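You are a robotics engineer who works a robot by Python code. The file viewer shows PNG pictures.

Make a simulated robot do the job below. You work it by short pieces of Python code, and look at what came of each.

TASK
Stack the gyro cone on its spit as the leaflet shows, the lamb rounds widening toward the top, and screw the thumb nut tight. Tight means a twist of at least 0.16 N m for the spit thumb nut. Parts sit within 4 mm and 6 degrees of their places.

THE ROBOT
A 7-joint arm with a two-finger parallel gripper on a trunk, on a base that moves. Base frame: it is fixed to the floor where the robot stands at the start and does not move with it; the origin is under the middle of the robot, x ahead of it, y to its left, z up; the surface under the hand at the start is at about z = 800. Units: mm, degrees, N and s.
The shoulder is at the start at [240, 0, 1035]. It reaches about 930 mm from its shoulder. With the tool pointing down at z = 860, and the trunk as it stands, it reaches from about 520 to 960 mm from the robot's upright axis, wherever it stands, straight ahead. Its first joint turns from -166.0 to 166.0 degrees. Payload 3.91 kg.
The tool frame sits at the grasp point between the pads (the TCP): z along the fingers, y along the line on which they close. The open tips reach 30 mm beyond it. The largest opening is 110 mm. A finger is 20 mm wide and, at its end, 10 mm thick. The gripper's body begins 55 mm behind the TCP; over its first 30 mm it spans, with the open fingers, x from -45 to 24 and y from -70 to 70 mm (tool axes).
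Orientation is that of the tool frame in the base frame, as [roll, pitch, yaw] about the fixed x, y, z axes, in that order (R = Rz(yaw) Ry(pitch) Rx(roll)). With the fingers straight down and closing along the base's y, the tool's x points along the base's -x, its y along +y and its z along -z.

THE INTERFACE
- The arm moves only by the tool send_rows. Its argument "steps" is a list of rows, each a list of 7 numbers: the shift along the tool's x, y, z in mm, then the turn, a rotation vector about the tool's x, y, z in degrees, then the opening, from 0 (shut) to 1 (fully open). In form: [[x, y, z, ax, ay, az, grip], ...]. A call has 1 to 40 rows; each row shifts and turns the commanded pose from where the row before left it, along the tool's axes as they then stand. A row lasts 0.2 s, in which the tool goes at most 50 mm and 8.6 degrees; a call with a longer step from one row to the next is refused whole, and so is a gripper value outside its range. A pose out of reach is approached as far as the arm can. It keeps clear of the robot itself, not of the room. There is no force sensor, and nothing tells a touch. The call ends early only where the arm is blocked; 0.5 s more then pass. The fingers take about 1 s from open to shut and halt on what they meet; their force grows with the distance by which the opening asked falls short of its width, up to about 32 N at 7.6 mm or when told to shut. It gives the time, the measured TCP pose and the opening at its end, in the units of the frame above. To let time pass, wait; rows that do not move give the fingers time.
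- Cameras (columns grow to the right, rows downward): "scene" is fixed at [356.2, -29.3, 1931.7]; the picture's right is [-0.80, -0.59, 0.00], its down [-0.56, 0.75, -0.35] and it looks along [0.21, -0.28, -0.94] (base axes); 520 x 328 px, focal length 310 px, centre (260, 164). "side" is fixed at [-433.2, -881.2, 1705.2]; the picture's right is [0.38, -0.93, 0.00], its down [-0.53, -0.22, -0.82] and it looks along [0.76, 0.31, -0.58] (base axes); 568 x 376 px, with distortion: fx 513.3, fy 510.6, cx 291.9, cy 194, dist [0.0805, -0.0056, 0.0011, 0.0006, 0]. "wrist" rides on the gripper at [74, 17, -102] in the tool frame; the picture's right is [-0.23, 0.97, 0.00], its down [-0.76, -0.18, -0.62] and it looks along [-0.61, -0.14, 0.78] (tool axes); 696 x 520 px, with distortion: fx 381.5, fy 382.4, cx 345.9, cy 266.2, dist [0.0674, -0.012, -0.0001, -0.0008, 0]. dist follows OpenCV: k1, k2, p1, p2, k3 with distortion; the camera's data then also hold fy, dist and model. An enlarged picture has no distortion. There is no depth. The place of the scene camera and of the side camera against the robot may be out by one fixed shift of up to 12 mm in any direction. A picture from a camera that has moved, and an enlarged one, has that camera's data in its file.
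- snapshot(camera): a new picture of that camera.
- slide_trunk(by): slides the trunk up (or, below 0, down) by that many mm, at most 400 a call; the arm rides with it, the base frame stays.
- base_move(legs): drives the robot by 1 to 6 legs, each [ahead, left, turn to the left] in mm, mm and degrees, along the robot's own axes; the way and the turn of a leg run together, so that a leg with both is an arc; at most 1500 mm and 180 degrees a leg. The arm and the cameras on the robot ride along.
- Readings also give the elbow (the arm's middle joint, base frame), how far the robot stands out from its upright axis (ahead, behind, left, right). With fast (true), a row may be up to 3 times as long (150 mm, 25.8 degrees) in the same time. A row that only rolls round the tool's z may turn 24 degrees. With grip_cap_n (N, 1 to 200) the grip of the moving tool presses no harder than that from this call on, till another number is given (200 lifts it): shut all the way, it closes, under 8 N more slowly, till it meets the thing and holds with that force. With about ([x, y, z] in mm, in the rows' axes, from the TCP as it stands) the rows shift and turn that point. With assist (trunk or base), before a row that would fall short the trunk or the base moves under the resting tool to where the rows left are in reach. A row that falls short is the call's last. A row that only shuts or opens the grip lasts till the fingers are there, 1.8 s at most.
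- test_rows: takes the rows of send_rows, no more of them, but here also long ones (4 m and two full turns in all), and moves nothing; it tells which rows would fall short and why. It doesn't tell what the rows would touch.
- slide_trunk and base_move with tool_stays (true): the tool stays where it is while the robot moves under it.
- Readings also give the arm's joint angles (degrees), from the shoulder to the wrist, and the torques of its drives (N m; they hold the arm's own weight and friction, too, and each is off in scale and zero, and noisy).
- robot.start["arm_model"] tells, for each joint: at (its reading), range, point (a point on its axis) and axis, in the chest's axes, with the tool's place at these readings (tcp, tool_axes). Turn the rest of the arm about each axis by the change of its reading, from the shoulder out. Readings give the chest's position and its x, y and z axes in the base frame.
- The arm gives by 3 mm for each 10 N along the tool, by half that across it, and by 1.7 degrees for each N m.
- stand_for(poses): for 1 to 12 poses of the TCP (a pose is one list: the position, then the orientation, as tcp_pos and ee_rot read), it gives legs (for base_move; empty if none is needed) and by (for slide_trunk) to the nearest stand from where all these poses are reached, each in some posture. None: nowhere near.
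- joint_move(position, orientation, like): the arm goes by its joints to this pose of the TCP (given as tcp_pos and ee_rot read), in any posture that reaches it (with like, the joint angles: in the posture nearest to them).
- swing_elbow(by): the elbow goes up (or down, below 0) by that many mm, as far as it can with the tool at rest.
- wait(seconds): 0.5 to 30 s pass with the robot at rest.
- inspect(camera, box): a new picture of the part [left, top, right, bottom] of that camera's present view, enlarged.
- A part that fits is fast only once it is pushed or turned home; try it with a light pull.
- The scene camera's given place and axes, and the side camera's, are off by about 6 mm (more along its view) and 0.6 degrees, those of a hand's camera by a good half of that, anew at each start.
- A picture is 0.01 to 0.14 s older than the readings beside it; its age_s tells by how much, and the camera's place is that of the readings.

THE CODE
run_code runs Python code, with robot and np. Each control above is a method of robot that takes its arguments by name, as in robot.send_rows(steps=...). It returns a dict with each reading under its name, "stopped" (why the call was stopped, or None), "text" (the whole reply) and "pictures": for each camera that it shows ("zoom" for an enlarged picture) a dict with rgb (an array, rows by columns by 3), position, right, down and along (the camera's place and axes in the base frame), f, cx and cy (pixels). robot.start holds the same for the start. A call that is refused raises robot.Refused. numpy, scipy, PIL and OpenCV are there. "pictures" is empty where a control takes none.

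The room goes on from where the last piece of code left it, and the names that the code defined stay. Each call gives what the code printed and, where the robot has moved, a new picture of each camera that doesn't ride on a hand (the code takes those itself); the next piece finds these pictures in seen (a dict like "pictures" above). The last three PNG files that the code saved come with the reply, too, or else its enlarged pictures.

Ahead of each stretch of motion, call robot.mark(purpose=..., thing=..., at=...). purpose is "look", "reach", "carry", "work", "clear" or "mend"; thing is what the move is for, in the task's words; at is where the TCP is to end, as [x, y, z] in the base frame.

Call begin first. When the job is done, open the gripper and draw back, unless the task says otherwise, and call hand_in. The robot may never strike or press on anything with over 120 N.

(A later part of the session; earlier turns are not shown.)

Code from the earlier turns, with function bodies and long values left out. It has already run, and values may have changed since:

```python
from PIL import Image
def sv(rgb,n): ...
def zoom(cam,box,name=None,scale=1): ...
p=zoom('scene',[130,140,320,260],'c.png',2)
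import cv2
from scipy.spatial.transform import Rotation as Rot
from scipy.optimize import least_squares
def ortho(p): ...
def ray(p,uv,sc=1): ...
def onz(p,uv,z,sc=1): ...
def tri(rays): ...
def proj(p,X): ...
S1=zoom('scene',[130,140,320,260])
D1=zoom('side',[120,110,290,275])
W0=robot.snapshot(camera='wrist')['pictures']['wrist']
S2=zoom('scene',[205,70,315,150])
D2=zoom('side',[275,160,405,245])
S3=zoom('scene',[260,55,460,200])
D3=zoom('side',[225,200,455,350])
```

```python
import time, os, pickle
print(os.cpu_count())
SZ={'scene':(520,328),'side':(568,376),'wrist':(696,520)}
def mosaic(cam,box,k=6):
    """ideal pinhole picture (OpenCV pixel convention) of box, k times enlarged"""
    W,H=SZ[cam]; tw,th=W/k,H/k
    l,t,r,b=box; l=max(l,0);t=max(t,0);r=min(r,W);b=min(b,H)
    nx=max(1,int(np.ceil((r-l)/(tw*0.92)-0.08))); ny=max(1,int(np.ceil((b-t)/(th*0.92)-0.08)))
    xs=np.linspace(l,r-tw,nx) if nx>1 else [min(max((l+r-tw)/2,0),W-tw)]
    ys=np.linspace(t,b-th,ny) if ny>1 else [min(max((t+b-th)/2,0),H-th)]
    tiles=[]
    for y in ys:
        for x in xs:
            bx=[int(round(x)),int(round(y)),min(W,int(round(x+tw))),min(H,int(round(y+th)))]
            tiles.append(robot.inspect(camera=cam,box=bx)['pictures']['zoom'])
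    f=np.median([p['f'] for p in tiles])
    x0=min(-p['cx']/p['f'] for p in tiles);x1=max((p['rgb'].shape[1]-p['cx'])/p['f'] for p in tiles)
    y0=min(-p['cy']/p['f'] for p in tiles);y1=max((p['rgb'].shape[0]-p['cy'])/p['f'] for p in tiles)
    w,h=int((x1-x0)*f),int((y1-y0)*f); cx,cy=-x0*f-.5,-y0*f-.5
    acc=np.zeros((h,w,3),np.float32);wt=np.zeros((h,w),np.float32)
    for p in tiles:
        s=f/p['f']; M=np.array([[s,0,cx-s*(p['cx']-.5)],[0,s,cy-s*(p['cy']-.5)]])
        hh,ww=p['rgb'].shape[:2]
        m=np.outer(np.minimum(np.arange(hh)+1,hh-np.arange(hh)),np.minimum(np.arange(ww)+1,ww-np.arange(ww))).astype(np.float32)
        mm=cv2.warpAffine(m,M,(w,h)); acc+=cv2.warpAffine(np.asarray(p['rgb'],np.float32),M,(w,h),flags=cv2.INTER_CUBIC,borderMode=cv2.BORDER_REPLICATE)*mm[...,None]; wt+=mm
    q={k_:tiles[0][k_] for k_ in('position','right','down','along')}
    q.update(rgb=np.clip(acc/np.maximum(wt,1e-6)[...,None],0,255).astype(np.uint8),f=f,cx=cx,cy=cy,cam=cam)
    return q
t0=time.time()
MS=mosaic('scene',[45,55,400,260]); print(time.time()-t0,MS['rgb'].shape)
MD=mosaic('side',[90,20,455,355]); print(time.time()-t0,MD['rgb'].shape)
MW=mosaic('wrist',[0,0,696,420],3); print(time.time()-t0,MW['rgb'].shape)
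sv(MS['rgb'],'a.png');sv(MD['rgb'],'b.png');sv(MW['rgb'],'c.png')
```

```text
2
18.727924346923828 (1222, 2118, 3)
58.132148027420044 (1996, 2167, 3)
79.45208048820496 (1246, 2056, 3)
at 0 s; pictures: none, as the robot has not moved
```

View /workdir/runs/start0/a.png

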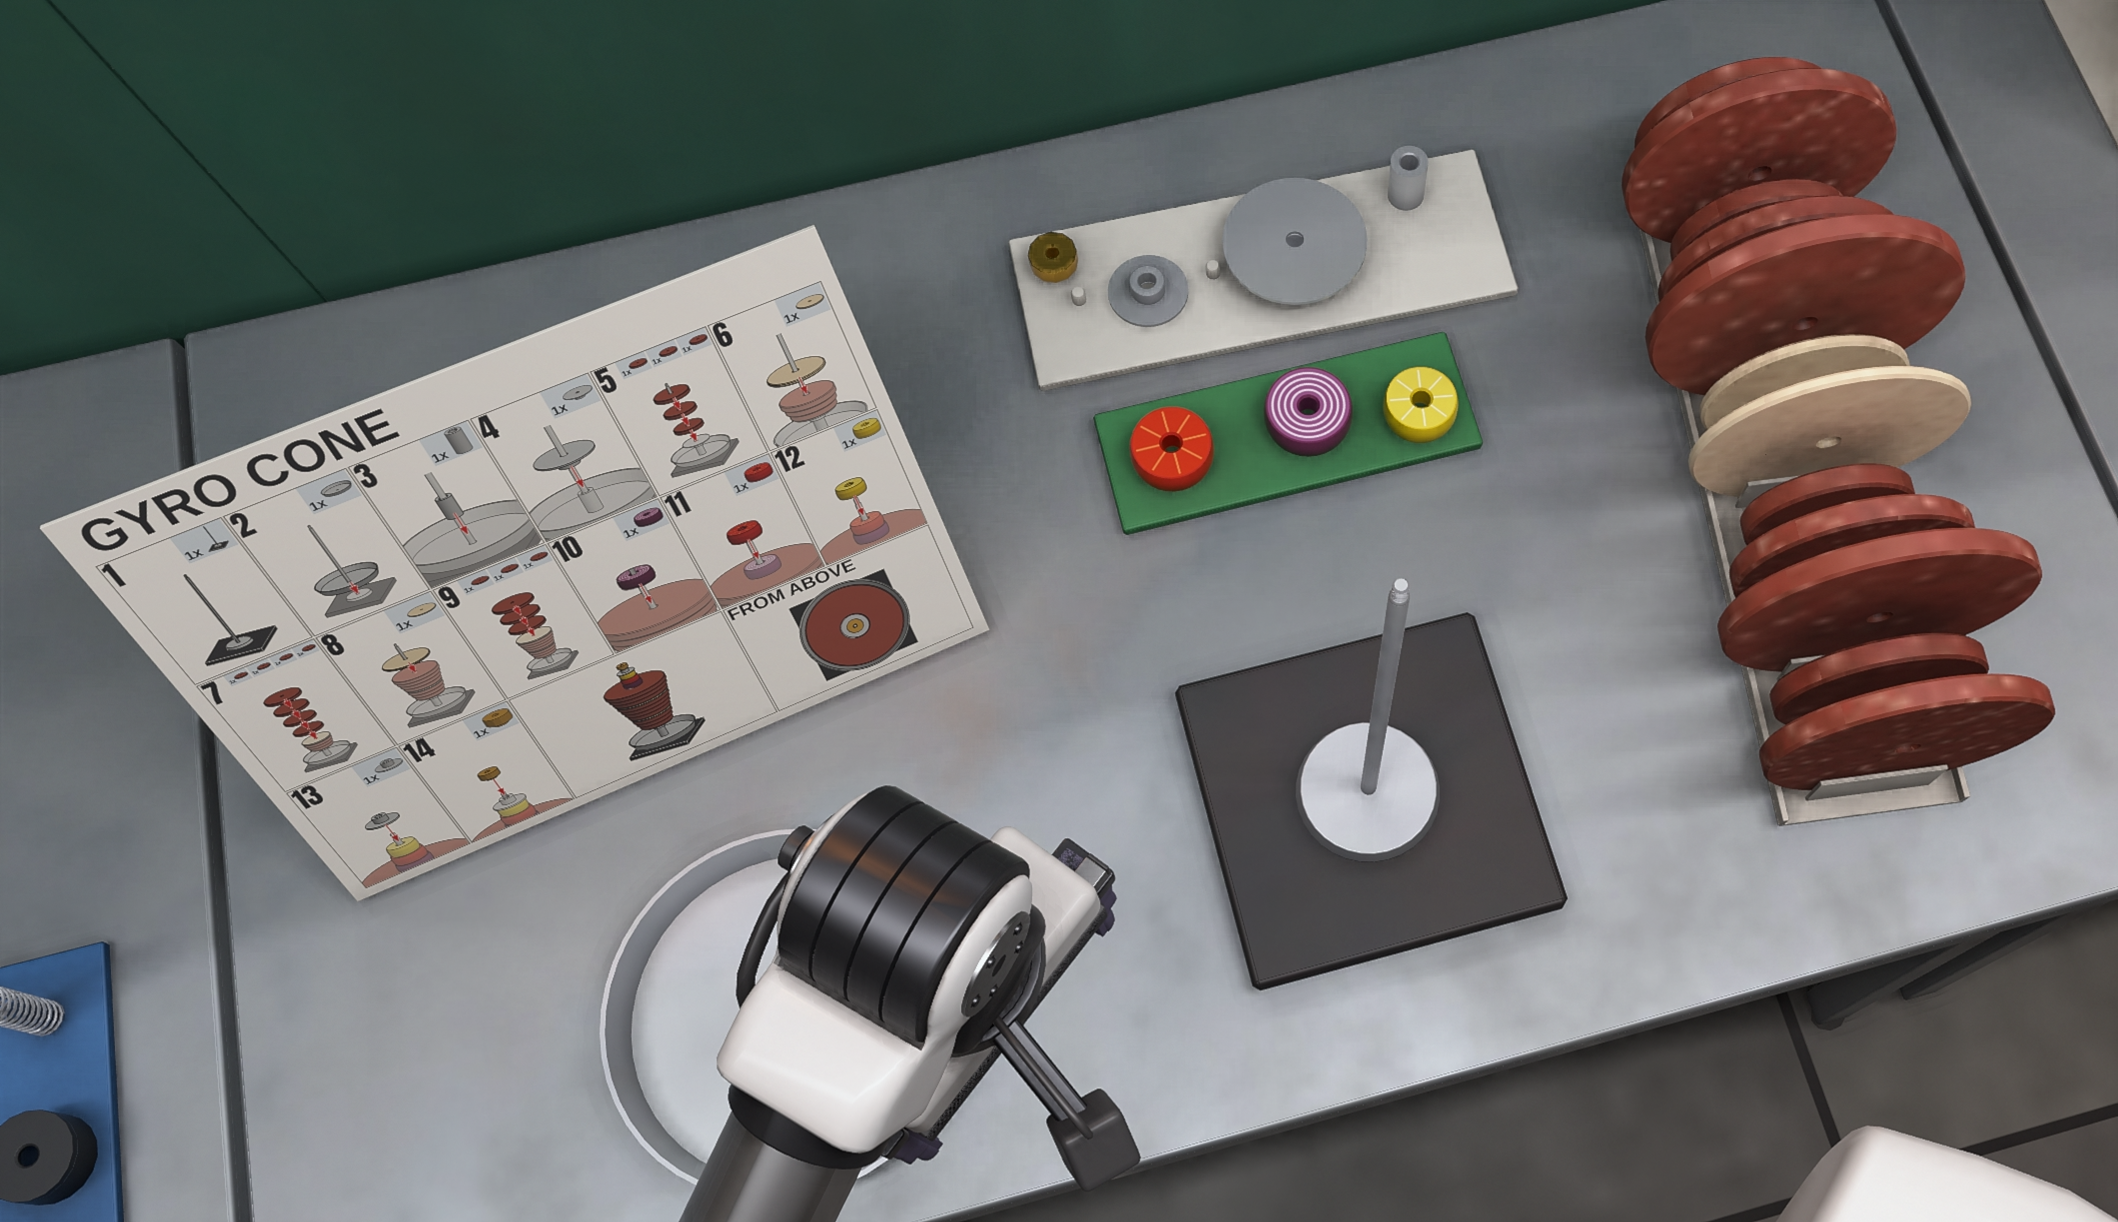

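View /workdir/runs/start0/b.png

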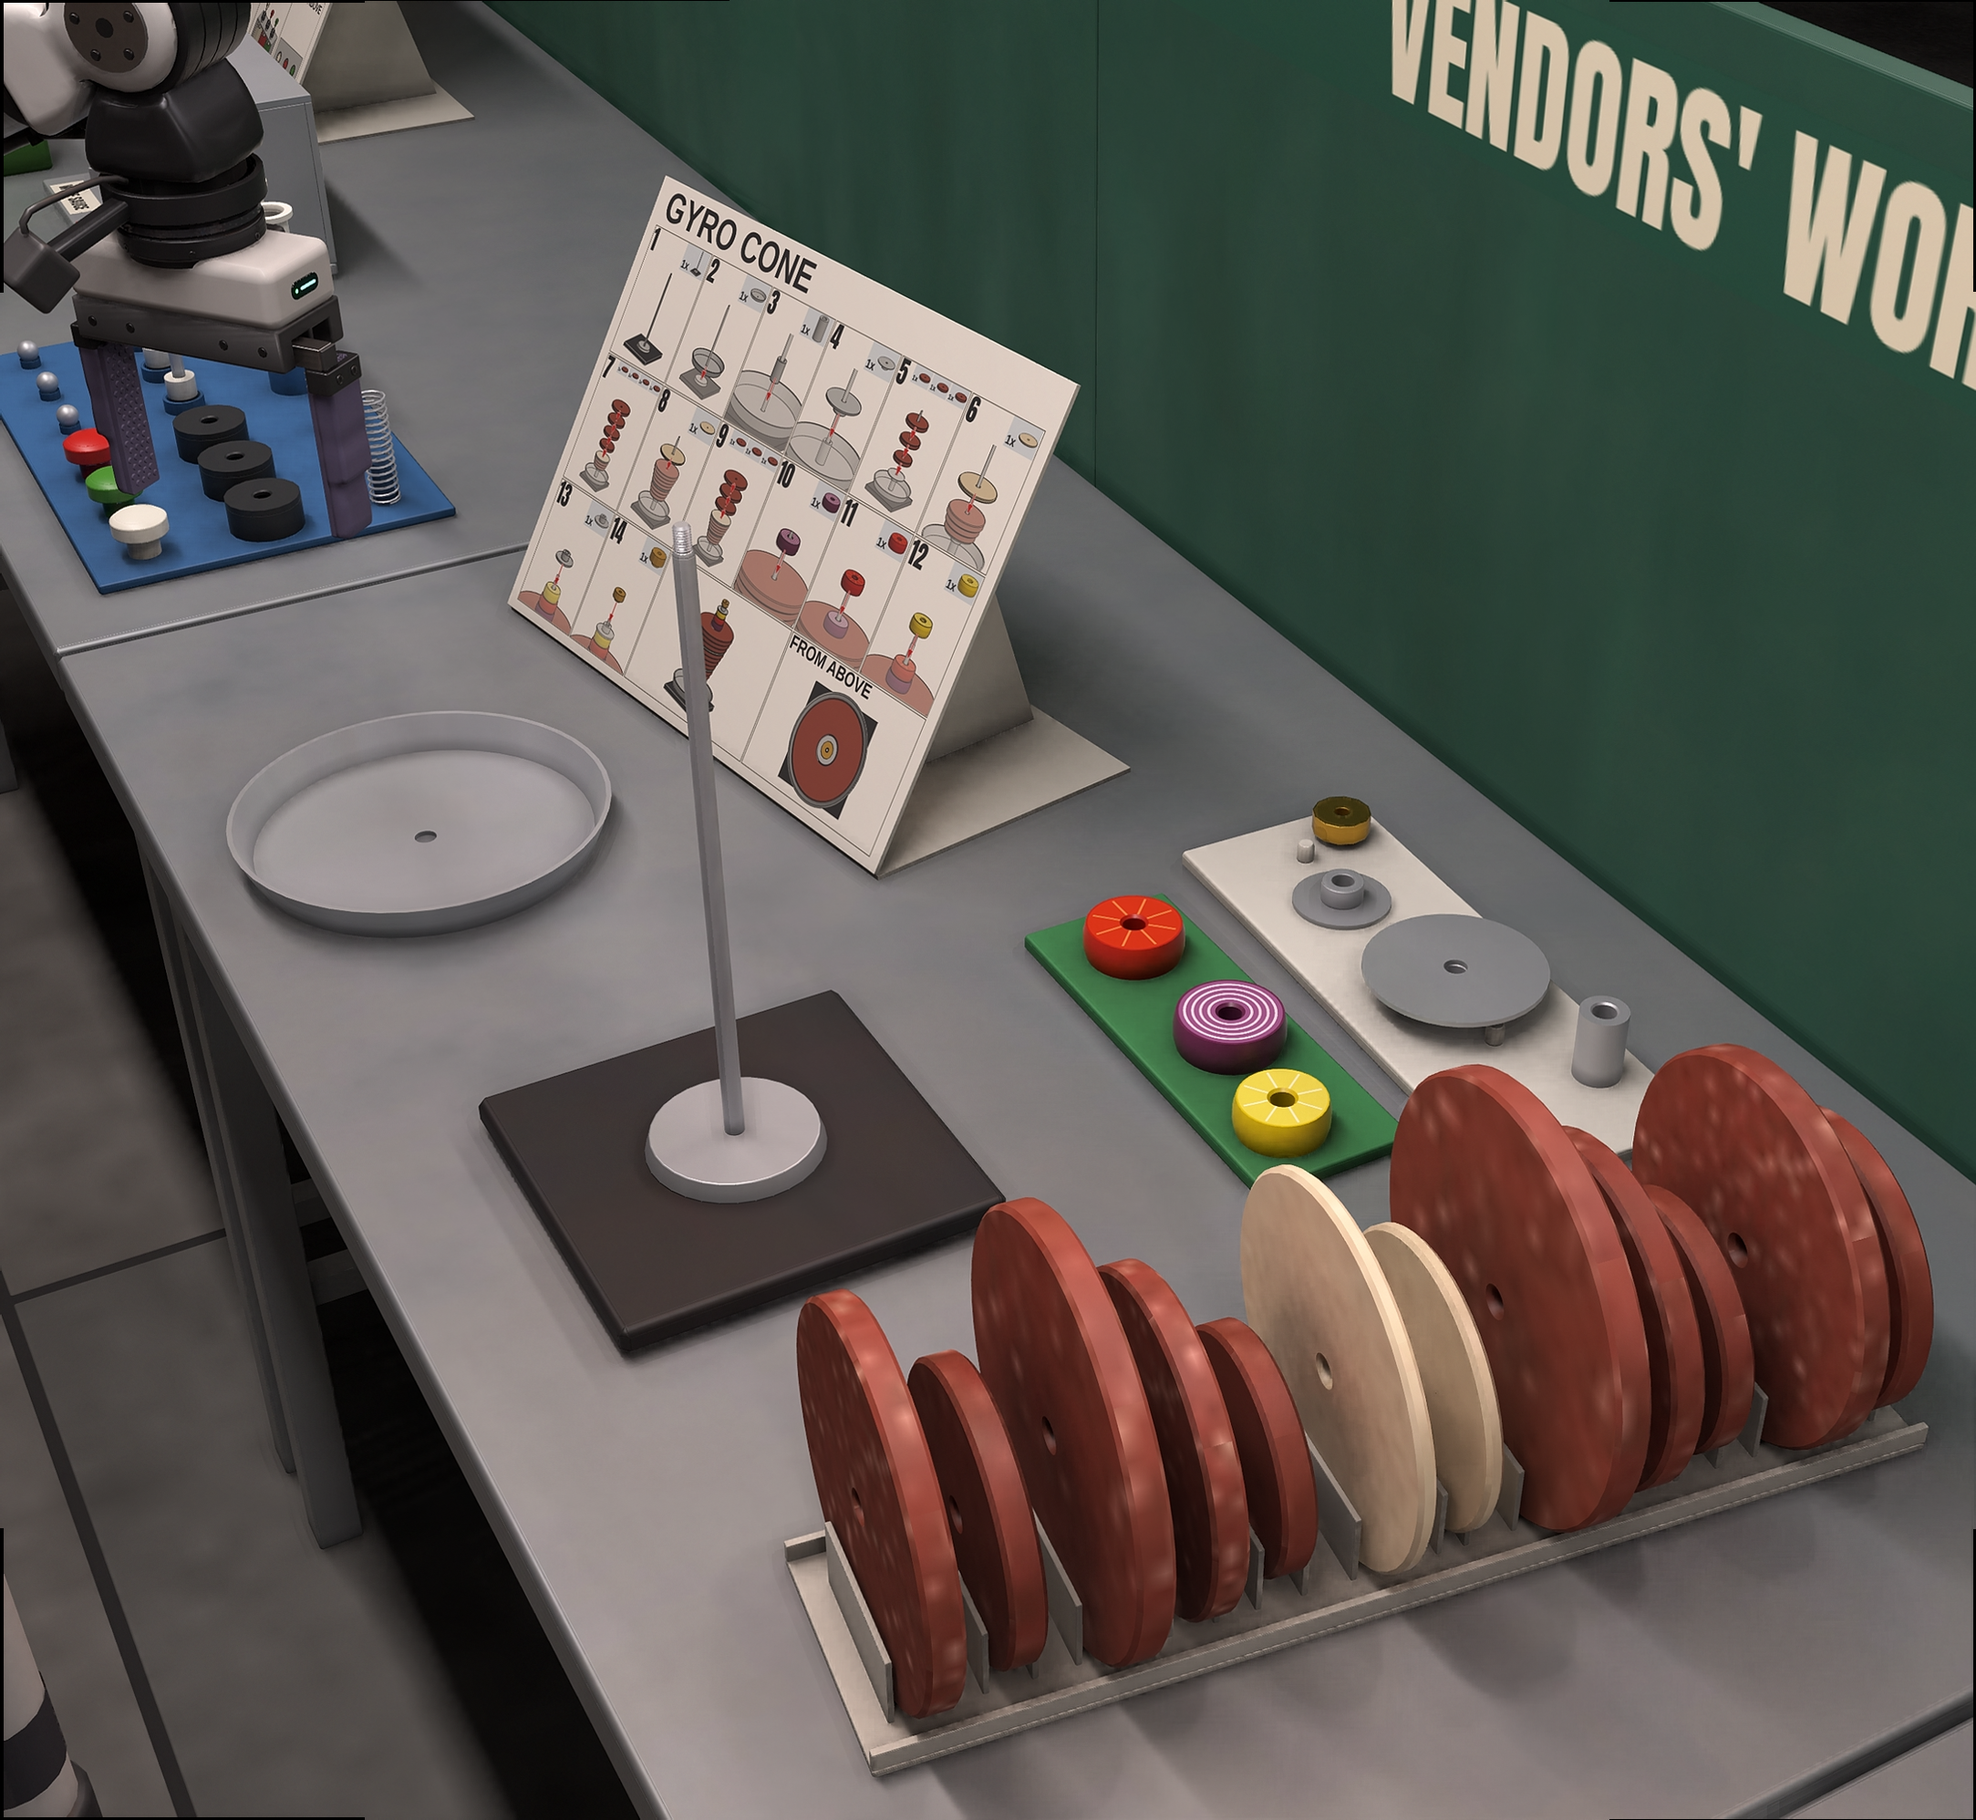

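View /workdir/runs/start0/c.png

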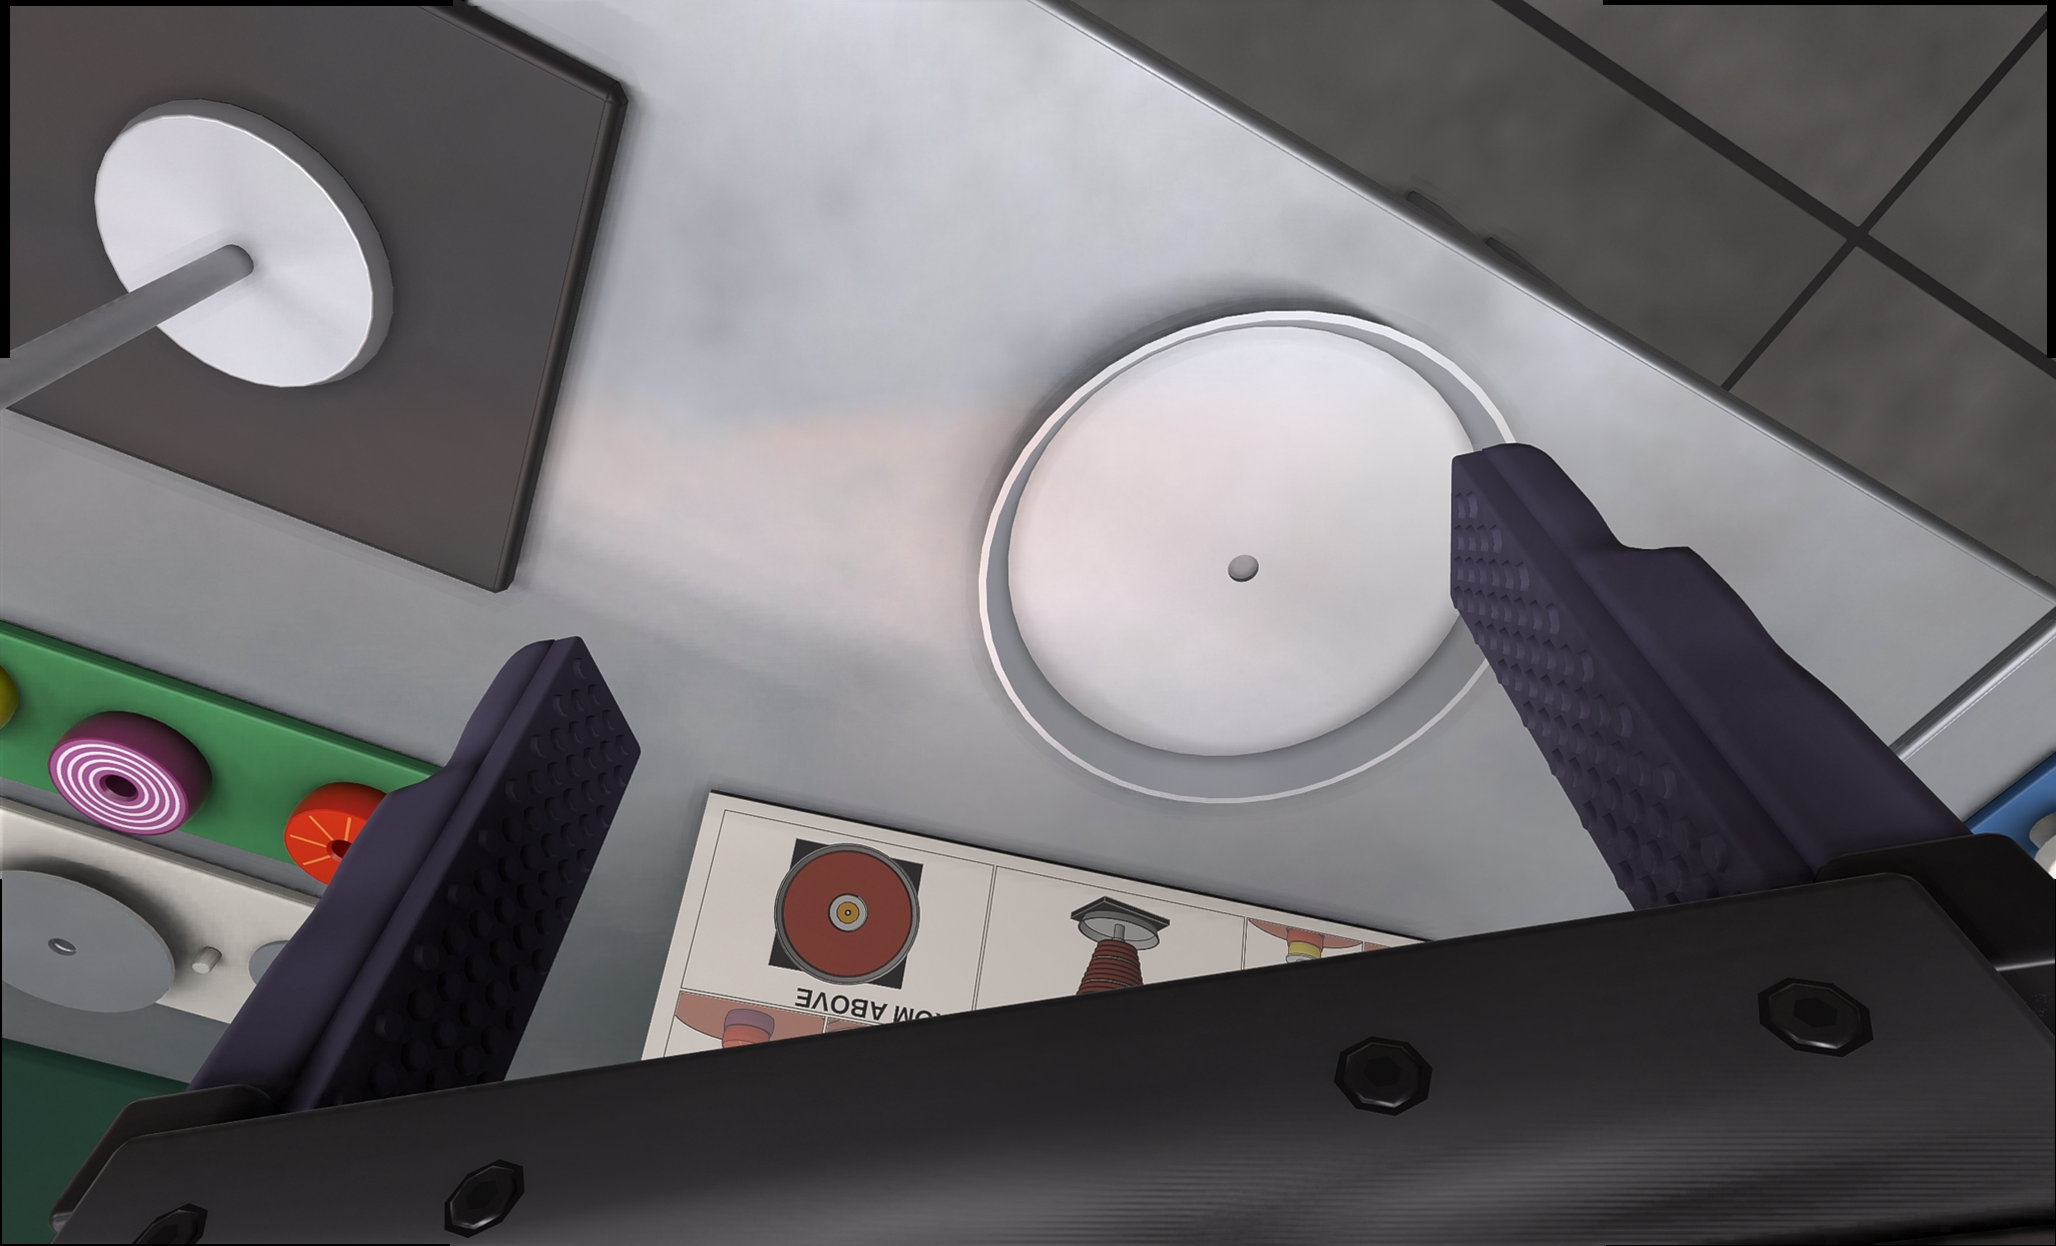

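```python
def Rof(rpy): return Rot.from_euler('xyz',rpy,degrees=True).as_matrix()
def pose(r): return np.array(r['tcp_pos'],float),Rof(r['ee_rot'])
P0,R0=pose(robot.start)
MW['tool']=(P0,R0)
tips=np.array([[10,-55.05,30],[-10,-55.05,30],[10,55.05,30],[-10,55.05,30]])
print(proj(MW,tips@R0.T+P0)); print(proj(MD,tips@R0.T+P0)*2006/2167)
print(ortho(MW)@R0, R0.T@(MW['position']-P0))
def crop(p,c,half,scale,name=None,pts=None,grid=0,gamma=1,lines=None):
    x0,y0=int(c[0]-half[0]),int(c[1]-half[1])
    im=np.array(Image.fromarray(np.asarray(p['rgb']).astype(np.uint8)).crop((x0,y0,x0+2*half[0],y0+2*half[1])).resize((int(2*half[0]*scale),int(2*half[1]*scale)),Image.BICUBIC))
    if gamma!=1: im=(255*(im/255.)**gamma).astype(np.uint8)
    im=np.ascontiguousarray(im)
    T=lambda q:(np.array(q,float)-[x0,y0]+.5)*scale-.5
    if grid:
        for x in range((x0//grid+1)*grid,x0+2*half[0],grid):
            X=int(round(T((x,0))[0])); cv2.line(im,(X,0),(X,8),(0,255,255),1); cv2.putText(im,str(x),(X-14,20),0,.35,(0,255,255),1)
        for y in range((y0//grid+1)*grid,y0+2*half[1],grid):
            Y=int(round(T((0,y))[1])); cv2.line(im,(0,Y),(8,Y),(0,255,255),1); cv2.putText(im,str(y),(10,Y+4),0,.35,(0,255,255),1)
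    if pts is not None:
        for q in np.atleast_2d(pts):
            q=T(q)
            if np.all(np.abs(q)<2e4): cv2.circle(im,(int(round(q[0]*16)),int(round(q[1]*16))),20,(0,255,0),-1,cv2.LINE_AA,4)
    if lines is not None:
        for L in lines: cv2.polylines(im,[np.round(np.clip(T(L),-2e4,2e4)*16).astype(np.int32)],False,(0,255,255),1,cv2.LINE_AA,4)
    if name: sv(im,name)
    return im
crop(MD,(230,400),(230,230),2.2,'a.png',pts=proj(MD,tips@R0.T+P0),grid=50,gamma=.6)
a=crop(MW,(590,700),(100,100),3,pts=proj(MW,tips@R0.T+P0),grid=20,gamma=.6);b=crop(MW,(1480,530),(100,100),3,pts=proj(MW,tips@R0.T+P0),grid=20,gamma=.6)
sv(np.hstack([a,b]),'b.png')
```

```text
[[ 590.46  631.16]
 [ 653.71  748.98]
 [1443.09  450.32]
 [1443.71  594.98]]
[[349.12 561.16]
 [374.12 542.81]
 [152.4  520.4 ]
 [178.97 502.97]]
[[-0.23  0.97 -0.  ]
 [-0.76 -0.18 -0.62]
 [-0.61 -0.14  0.78]] [  74.8   18.4 -102.5]
at 0 s; pictures: a.png, b.png
```

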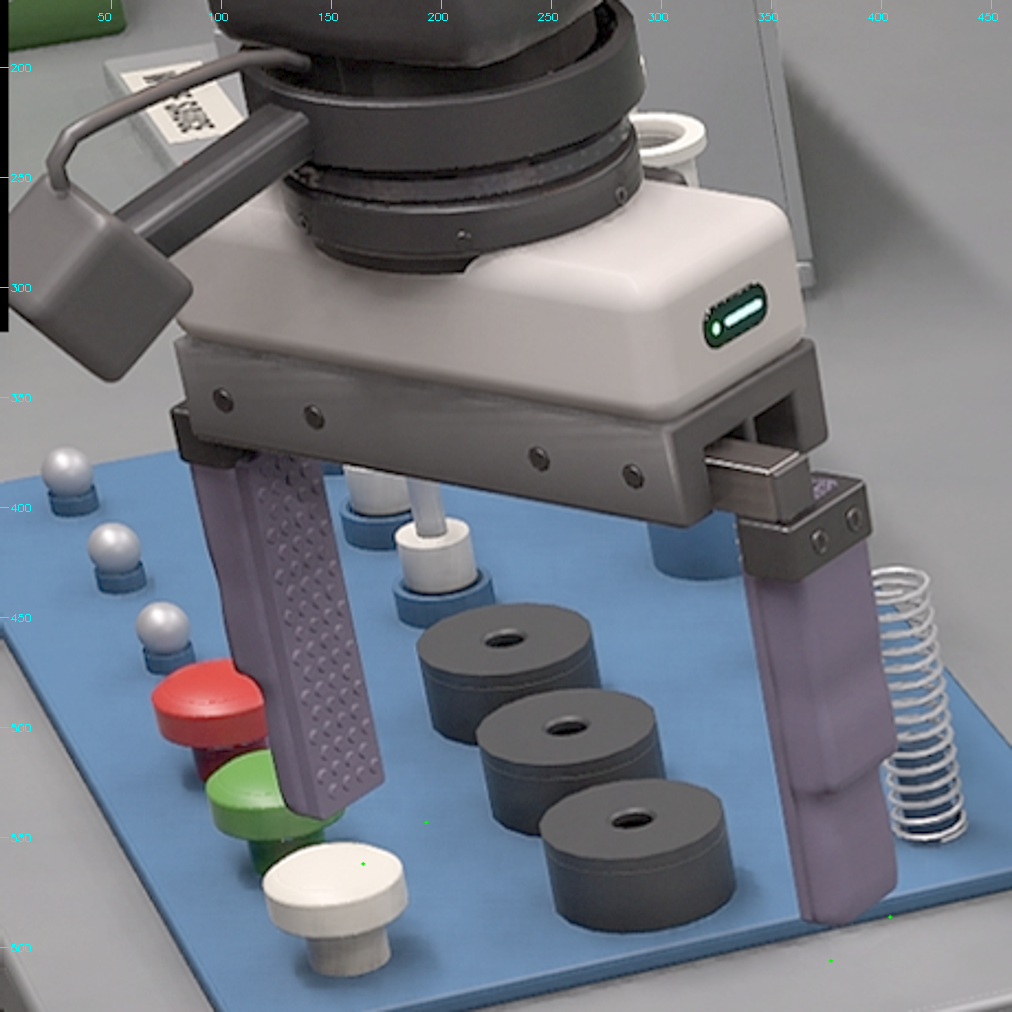

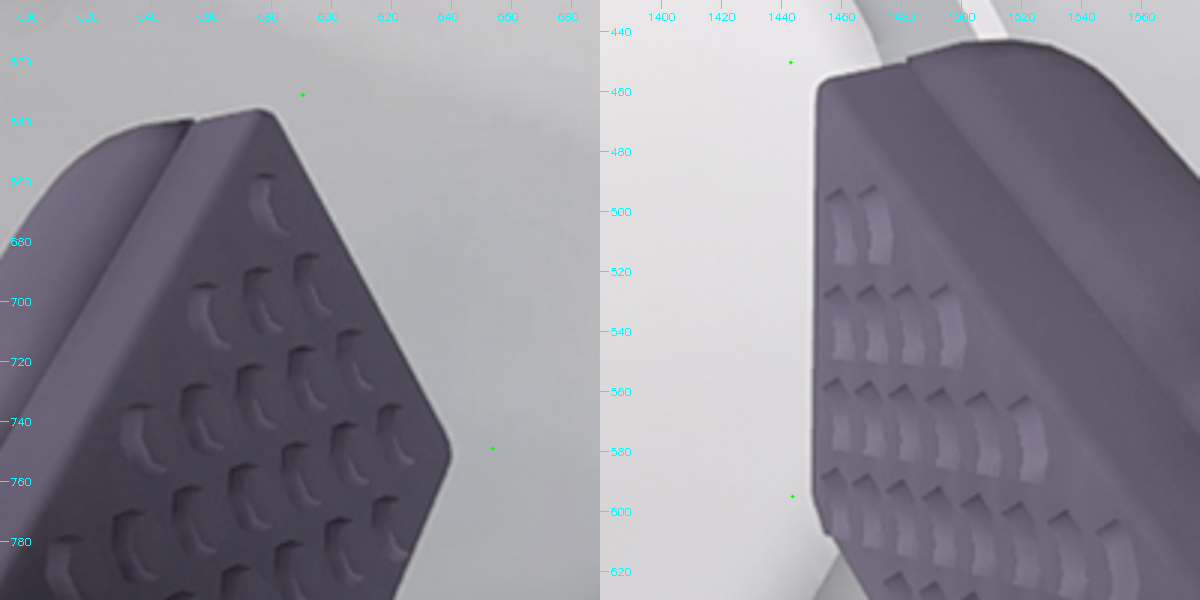

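```python
kD=2167/2006
def d_(x,y): return ((x+.5)*kD-.5,(y+.5)*kD-.5)
VIEWS={'S':MS,'D':MD,'W0':MW}
OBS={ # name:{view:uv}
'spit_top':{'S':(1400.5,584.5),'D':d_(692.5,534)},
'lTL':{'S':(41,526),'D':d_(676,179)},'lTR':{'S':(814,226),'D':d_(1097,391)},'lBL':{'S':(358,900),'D':d_(516,612)},'lBR':{'S':(989,629),'D':d_(890,887),'W0':(711,793)},
'labove':{'S':(854.5,626),'D':d_(840.5,762),'W0':(848,912.5)},
'onion':{'S':(1307.5,404),'D':d_(1248.5,1027.5),'W0':(119,785)},
'plate':{'S':(1294.5,239.5),'D':d_(1477.5,982),'W0':(62,946)},
'tray':{'D':d_(432,849),'W0':(1243,568)},
'tomato':{'S':(1171,443),'D':d_(1151,937.5)},'lemon':{'S':(1421,398),'D':d_(1301.5,1116)},'sleeve':{'S':(1409,161),'D':d_(1628.5,1026)},
'washer':{'S':(1146.5,281),'D':d_(1363,894)},'nut':{'S':(1052,253),'D':d_(1361.5,825)},'pin':{'S':(1078,293),'D':d_(1325,858)},
'blue':{'S':(107,942),'D':d_(461,517)},'ring':{'S':(29,1155),'D':d_(266,502)},
'foot':{'S':(1368,789),'D':d_(745,1146),'W0':(234,262)},
'fat1':{'S':(1828,441),'D':d_(1344,1392)},'r3':{'S':(1882,617),'D':d_(1064,1458)},
'rackc':{'S':(1965,796),'D':d_(885,1780)},
}
CAL={'scene':np.zeros(6),'side':np.zeros(6),'wrist':np.zeros(6)}
def cal(p,C=None):
    C=C or CAL; c=C[p['cam']]; q=dict(p); R=ortho(p)
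    if p['cam']=='wrist':
        Pt,Rt=p['tool']; R=R@Rt@Rot.from_rotvec(c[3:],degrees=True).as_matrix().T@Rt.T; q['position']=np.array(p['position'])+Rt@c[:3]
    else:
        R=R@Rot.from_rotvec(c[3:],degrees=True).as_matrix().T; q['position']=np.array(p['position'])+c[:3]
    q['right'],q['down'],q['along']=R; return q
names=list(OBS)
X0=np.array([tri([ray(VIEWS[v],uv) for v,uv in OBS[n].items()])[0] for n in names])
TIPOBS=[('W0',0,(579,635)),('W0',1,(641,750)),('W0',2,(1452,456)),('W0',3,(1451,597)),('D',2,(148,541)),('D',3,(174,523))]
def res(x):
    C={'scene':x[:6],'side':x[6:12],'wrist':x[12:18]}; sh=x[18:21]; g=x[21:23]; X=dict(zip(names,x[23:].reshape(-1,3)))
    V={k:cal(v,C) for k,v in VIEWS.items()}; r=[]
    for n in names:
        for v,uv in OBS[n].items(): r+=list((proj(V[v],X[n])[0]-uv)/1.2)
    tp=np.array([[10,-g[0],g[1]],[-10,-g[0],g[1]],[10,g[0],g[1]],[-10,g[0],g[1]]])@R0.T+P0
    for v,i,uv in TIPOBS: r+=list((proj(V[v],tp[i])[0]-uv)/2.)
    r+=list((x[:3]-sh)/4)+list(x[3:6]/.4)+list((x[6:9]-sh)/4)+list(x[9:12]/.4)+list(x[12:15]/2.5)+list(x[15:18]/.25)+list(sh/6)+[(g[0]-56)/.5,(g[1]-30)/.3]
    r+=list((X['spit_top']-X['foot'])[:2]/.5)+[(X['lTL'][2]-X['lTR'][2])/.5,(X['lBL'][2]-X['lBR'][2])/.5]
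    return np.array(r)
x0=np.r_[np.zeros(21),56,30,X0.ravel()]
s=least_squares(res,x0,loss='soft_l1'); x=s.x
cov=np.linalg.inv(s.jac.T@s.jac); sd=np.sqrt(np.diag(cov))
print(x[:23]);print(sd[:23]);print(s.cost)
CAL={'scene':x[:6],'side':x[6:12],'wrist':x[12:18]}
XP=dict(zip(names,x[23:].reshape(-1,3)))
for i,n in enumerate(names): print(n,XP[n],sd[23+3*i:26+3*i],[ (proj(cal(VIEWS[v]),XP[n])[0]-uv).round(1).tolist() for v,uv in OBS[n].items()])
```

```text
[-3.14  0.45  1.5  -0.03  0.07 -0.26 -1.56 -0.77 -3.38 -0.36 -0.02 -0.11  0.28  0.17  0.27  0.06  0.03 -0.3  -1.92 -0.13 -0.69 56.31 29.99]
[2.52 2.44 3.58 0.13 0.13 0.15 4.56 4.42 4.   0.1  0.14 0.15 0.69 0.64 1.16 0.18 0.17 0.16 3.71 3.51 3.98 0.46 0.3 ]
11.320533042168542
spit_top [ 497.09 -317.77 1158.78] [1.47 1.44 1.26] [[0.1, -0.1], [-0.2, 0.0]]
lTL [1096.24   33.4  1063.14] [3.77 1.93 1.91] [[0.2, 1.4], [1.2, -1.2]]
lTR [ 895.95 -337.76 1063.2 ] [2.69 1.8  1.86] [[-0.1, -0.8], [-0.5, 0.7]]
lBL [964.22 105.15 801.86] [3.27 1.98 2.63] [[-0.1, -0.0], [0.0, 0.2]]
lBR [ 763.8  -265.44  801.83] [2.32 1.5  2.58] [[-1.5, -0.5], [-0.9, 0.5], [-0.9, 0.1]]
labove [ 818.94 -208.96  841.16] [2.41 1.37 2.36] [[-0.6, -0.6], [-0.3, -0.1], [-0.3, -0.6]]
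onion [ 682.7  -511.06  828.19] [2.19 2.18 2.46] [[0.9, 1.1], [-0.0, 0.4], [0.2, 1.8]]
plate [ 765.29 -609.38  829.64] [2.6 2.6 2.7] [[0.7, -0.3], [-0.2, 0.1], [0.3, 0.2]]
tray [700.45  -1.56 799.83] [2.09 1.42 2.55] [[0.0, -0.0], [0.0, -0.0]]
tomato [ 740.03 -434.47  827.63] [2.36 1.95 2.53] [[-0.0, -0.1], [-0.1, 0.1]]
lemon [ 624.83 -559.99  827.62] [2.21 2.32 2.54] [[0.0, 0.5], [0.3, -0.2]]
sleeve [ 731.47 -696.59  848.95] [2.67 2.9  2.69] [[0.0, 0.2], [0.1, -0.1]]
washer [ 831.06 -525.21  822.85] [2.77 2.34 2.75] [[-0.0, -0.3], [-0.2, 0.1]]
nut [ 896.72 -503.15  824.3 ] [3.   2.33 2.82] [[0.0, 0.3], [0.2, -0.1]]
pin [ 865.59 -491.78  817.51] [2.87 2.26 2.8 ] [[0.0, 0.1], [0.0, -0.0]]
blue [1069.16  214.84  802.32] [4.23 2.63 3.41] [[0.0, 0.2], [0.2, -0.1]]
ring [994.19 319.86 827.72] [3.96 2.96 3.22] [[-0.0, -0.0], [-0.0, 0.0]]
foot [ 497.05 -317.74  829.13] [1.44 1.4  2.06] [[0.0, -2.1], [0.5, -0.7], [0.5, -1.3]]
fat1 [ 386.25 -657.34  888.15] [2.11 2.65 2.32] [[0.0, 0.4], [0.2, -0.1]]
r3 [ 300.04 -569.39  896.74] [1.99 2.36 2.18] [[0.0, 0.0], [0.0, -0.0]]
rackc [ 193.1  -539.33  811.08] [2.13 2.37 2.58] [[0.0, 0.2], [0.1, -0.0]]
at 0 s; pictures: none, as the robot has not moved
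```

```python
from scipy.ndimage import map_coordinates, gaussian_filter, gaussian_filter1d
def basis(n):
    n=np.array(n,float);n/=np.linalg.norm(n)
    a=np.cross([0,0,1.],n) if abs(n[2])<.9 else np.array([1.,0,0])-n*n[0]
    a/=np.linalg.norm(a);return a,np.cross(n,a),n
def circ(c,r,n=(0,0,1),th=None):
    if th is None: th=np.linspace(0,2*np.pi,73)
    a,b,n=basis(n); return np.array(c)+r*(np.outer(np.cos(th),a)+np.outer(np.sin(th),b))
def edges(p,uv,nrm,w,sign=0,sig=.8,minstr=2.):
    """strongest edge along nrm within +-w px; returns offset, strength"""
    s=np.arange(-w-3,w+3.01,.5); im=p['rgb']; tan=np.stack([-nrm[:,1],nrm[:,0]],1); prof=0
    for o in(-1,0,1):
        q=uv[:,None,:]+s[None,:,None]*nrm[:,None,:]+o*tan[:,None,:]
        prof=prof+np.stack([map_coordinates(im[...,c],[q[...,1],q[...,0]],order=1,mode='nearest',output=float) for c in range(3)],-1)/3
    g=gaussian_filter1d(prof,sig*2,axis=1,order=1)*2
    m=np.linalg.norm(g,axis=2)/3**.5 if sign==0 else np.maximum(sign*g.mean(2),0)
    m[:,:6]=0;m[:,-6:]=0
    i=m.argmax(1);i=np.clip(i,1,len(s)-2);k=np.arange(len(uv));a,b,c=m[k,i-1],m[k,i],m[k,i+1]
    off=s[i]+.5*np.clip(.5*(a-c)/np.minimum(a-2*b+c,-1e-6),-1,1)
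    ok=(b>minstr)&(i>6)&(i<len(s)-7)&(uv[:,0]>3)&(uv[:,1]>3)&(uv[:,0]<im.shape[1]-4)&(uv[:,1]<im.shape[0]-4)
    return off,ok,b
def fitcirc(views,c,r,n=(0,0,1),ws=(5,3,2),sign=0,freen=False,fix=None,N=90,mask=None,minstr=2.,verbose=True):
    c=np.array(c,float);n=np.array(n,float);n/=np.linalg.norm(n);th=np.linspace(0,2*np.pi,N,endpoint=False)
    for w in ws:
        data=[]
        for iv,p in enumerate(views):
            X=circ(c,r,n,th);uv=proj(p,X);t=proj(p,circ(c,r,n,th+.01))-uv;t/=np.linalg.norm(t,axis=1)[:,None];nr=np.stack([t[:,1],-t[:,0]],1)
            if np.sum(nr*(uv-uv.mean(0)))<0: nr=-nr
            off,ok,_=edges(p,uv,nr,w,sign[iv] if hasattr(sign,'__len__') else sign,minstr=minstr)
            if mask is not None: ok&=mask(iv,X,uv,th)
            data.append((p,th[ok],(uv+off[:,None]*nr)[ok],nr[ok]))
        a,b,_=basis(n);n0=n.copy();c0=c.copy();r0=r
        def un(x): 
            m=n0+(a*x[4]+b*x[5])*.01 if freen else n0; return x[:3],x[3],m/np.linalg.norm(m)
        def rs(x):
            cc,rr,m=un(x);o=[]
            a2=a-m*(a@m);a2/=np.linalg.norm(a2);b2=np.cross(m,a2)
            for p,t,e,nr in data:
                if len(t): o+=list(np.sum((proj(p,cc+rr*(np.outer(np.cos(t),a2)+np.outer(np.sin(t),b2)))-e)*nr,1))
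            o+=list((cc-c0)*.02)+[x[4]*.01,x[5]*.01]
            if fix:
                if 'z' in fix: o.append((cc[2]-fix['z'])*100)
                if 'r' in fix: o.append((rr-fix['r'])*100)
            return np.array(o)
        s=least_squares(rs,np.r_[c,r,0,0],loss='cauchy',f_scale=.6);c,r,n=un(s.x)
    if verbose: print('c',c,'r %.2f'%r,'n',np.round(n,3).tolist() if freen else '','pts',[len(d[1]) for d in data],'med %.2f'%np.median(np.abs(s.fun)))
    return c,r,n,data
cS,cD,cW=cal(MS),cal(MD),cal(MW)
# tray by hand points
def fitpts(obs,c,r):
    def rs(x):
        o=[]
        for p,pts in obs:
            for uv in pts: o.append(np.linalg.norm(onz(p,uv,x[2])[:2]-x[:2])-x[3])
        return o
    s=least_squares(rs,np.r_[c,r]);print(s.x,np.round(s.fun,1));return s.x
t1=fitpts([(cW,[(979,590),(1225,803),(1295,310),(1050,410),(1060,743),(1430,722),(1450,366)]),(cD,[d_(230,845),d_(621,808),d_(462,721),d_(400,927)]),(cS,[(600,1025),(780,830),(680,1177)])],[700,-2,825],103)
t2=fitpts([(cW,[(1009,570),(1225,756),(1290,327),(1400,689)]),(cD,[d_(257,875),d_(460,761),d_(604,825)]),(cS,[(632,1025),(760,861)])],[700,-2,803],93)
rim=fitcirc([cW,cD,cS],t1[:3],t1[3],ws=(3,2))
flo=fitcirc([cW,cD,cS],t2[:3],t2[3],ws=(3,2))
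th_=fitcirc([cW,cD],XP['tray'],6.3,ws=(4,2))
hub=fitcirc([cW,cD,cS],XP['foot'],43,ws=(6,3,2),sign=-1)
for n,r in [('plate',6.3),('sleeve',6.3),('washer',6.3),('onion',7.5),('tomato',7.5),('lemon',7.5),('nut',4.5)]:
    print(n,end=' ');fitcirc([cS,cD],XP[n],r,ws=(3,2))
for n,r in [('plate',48),('sleeve',12.5),('washer',11),('onion',25),('tomato',24),('lemon',22),('nut',16)]:
    print(n,end=' ');fitcirc([cS,cD],XP[n],r,ws=(4,3,2))
a=crop(cD,(750,610),(50,60),6,grid=10);b=crop(cS,(1398,600),(50,60),6,grid=10);sv(np.hstack([a,b]),'a.png')
crop(cD,(1600,1030),(260,200),2.4,'b.png',grid=50)
```

```text
[699.74  -1.89 821.06 109.91] [-0.2  1.   0.   1.1 -2.8 -1.3 -1.1  0.1  0.9  1.   0.   0.2  0.5  0.5]
[700.68  -1.91 799.66  98.74] [-0.8  0.1  0.   0.6  0.5 -0.2  0.6 -1.2  0.4]
c [700.09  -1.73 821.3 ] r 110.22 n  pts [78, 90, 52] med 0.25
c [700.12  -1.77 800.07] r 98.42 n  pts [82, 58, 50] med 0.30
c [700.27  -1.62 799.99] r 6.35 n  pts [90, 90] med 0.10
c [ 497.17 -317.59  828.2 ] r 42.15 n  pts [86, 87, 87] med 0.30
plate c [ 765.91 -609.21  829.89] r 6.33 n  pts [83, 83] med 0.05
sleeve c [ 731.48 -696.52  848.13] r 6.41 n  pts [90, 90] med 0.24
washer c [ 831.09 -525.26  823.05] r 6.40 n  pts [90, 90] med 0.12
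onion c [ 683.08 -510.94  828.91] r 7.80 n  pts [90, 82] med 0.11
tomato c [ 739.98 -434.25  827.1 ] r 6.48 n  pts [79, 88] med 0.24
lemon c [ 624.84 -559.77  827.33] r 6.42 n  pts [87, 88] med 0.17
nut c [ 897.01 -503.16  824.64] r 4.37 n  pts [90, 90] med 0.31
plate c [ 765.85 -609.17  829.85] r 50.10 n  pts [78, 82] med 0.18
sleeve c [ 731.51 -696.59  849.17] r 13.01 n  pts [76, 85] med 0.08
washer c [ 831.11 -525.23  822.71] r 11.79 n  pts [90, 84] med 0.30
onion c [ 682.45 -511.72  828.9 ] r 23.90 n  pts [78, 87] med 0.29
tomato c [ 740.29 -434.48  828.65] r 26.44 n  pts [90, 89] med 0.24
lemon c [ 624.93 -559.99  829.02] r 23.43 n  pts [88, 89] med 0.12
nut c [ 896.86 -503.14  825.34] r 16.65 n  pts [79, 89] med 0.24
at 0 s; pictures: a.png, b.png
```

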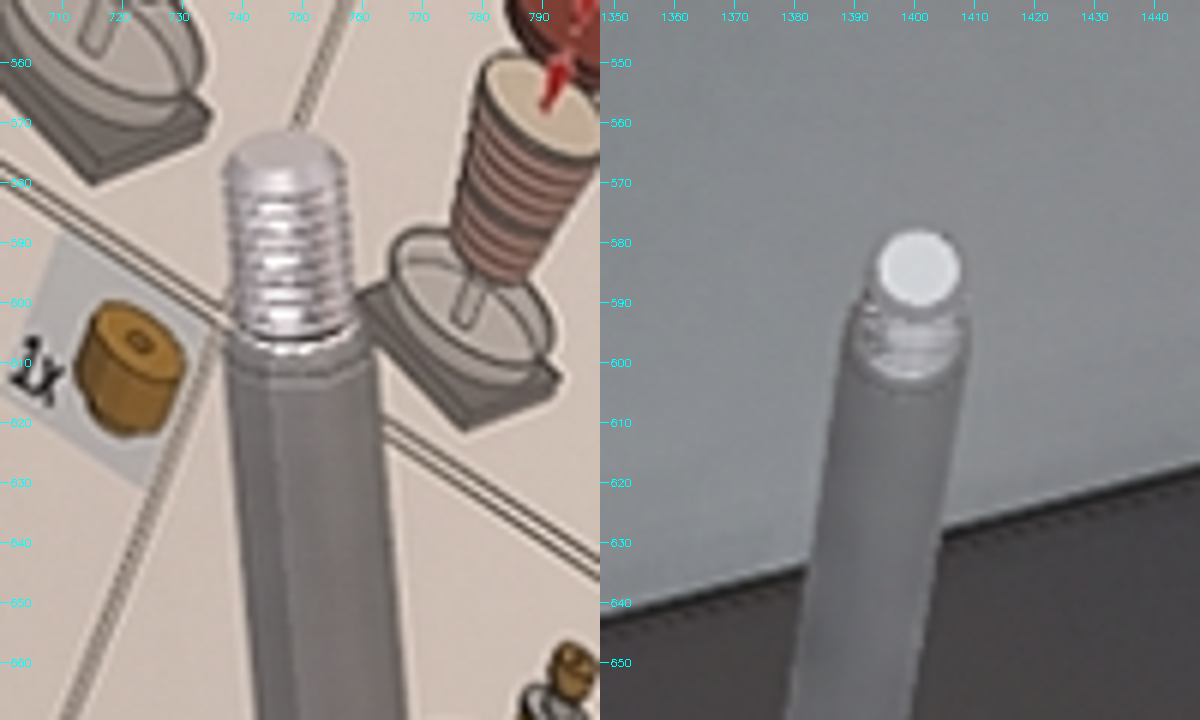

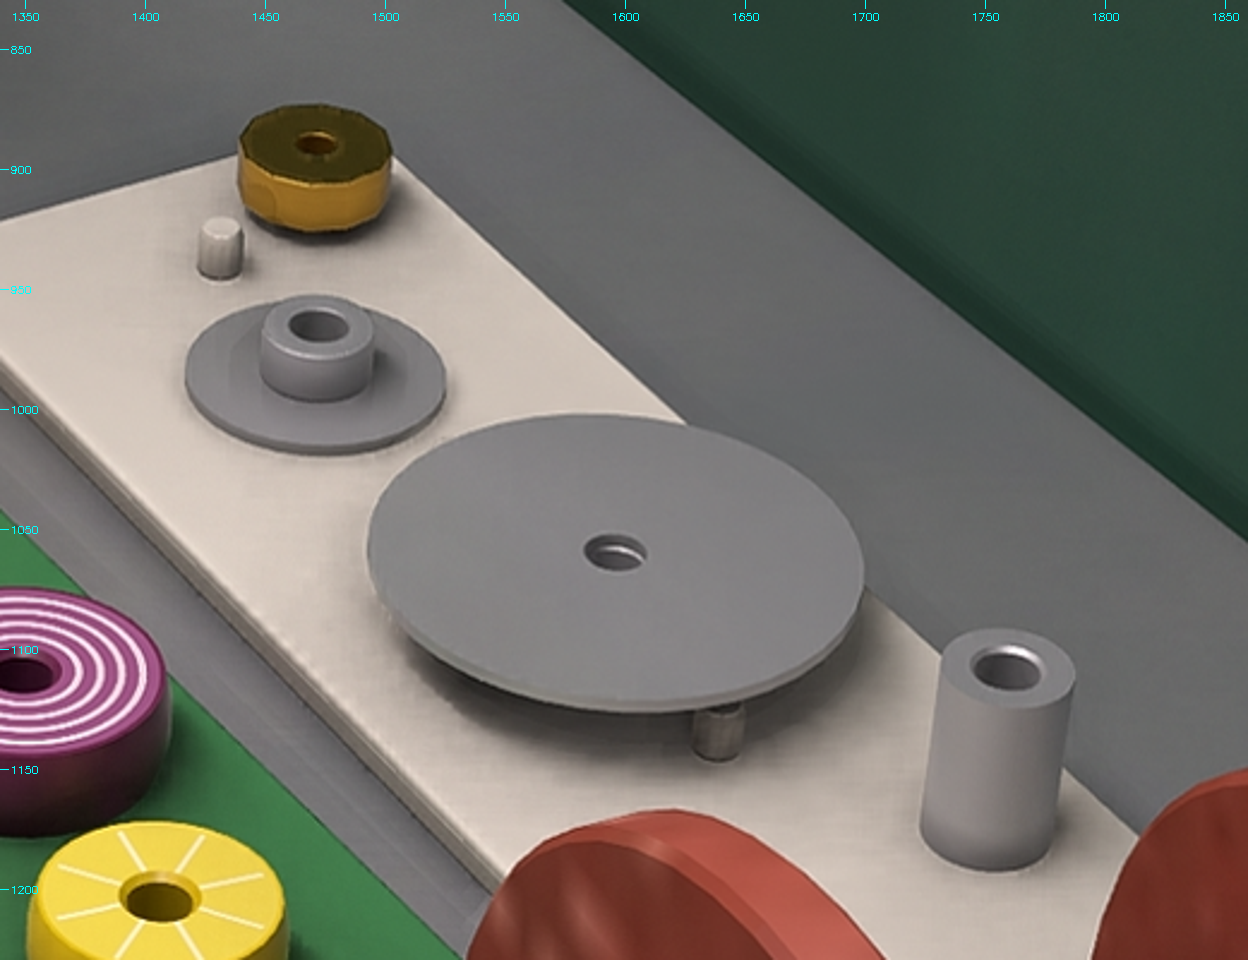

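```python
crop(cD,(1180,1600),(330,330),1.7,'a.png',grid=50,gamma=.7)
crop(cD,(1740,1440),(400,320),1.5,'b.png',grid=50,gamma=.7)
crop(cS,(1840,440),(240,400),1.5,'c.png',grid=50,gamma=.7)
```

```text
at 0 s; pictures: a.png, b.png, c.png
```

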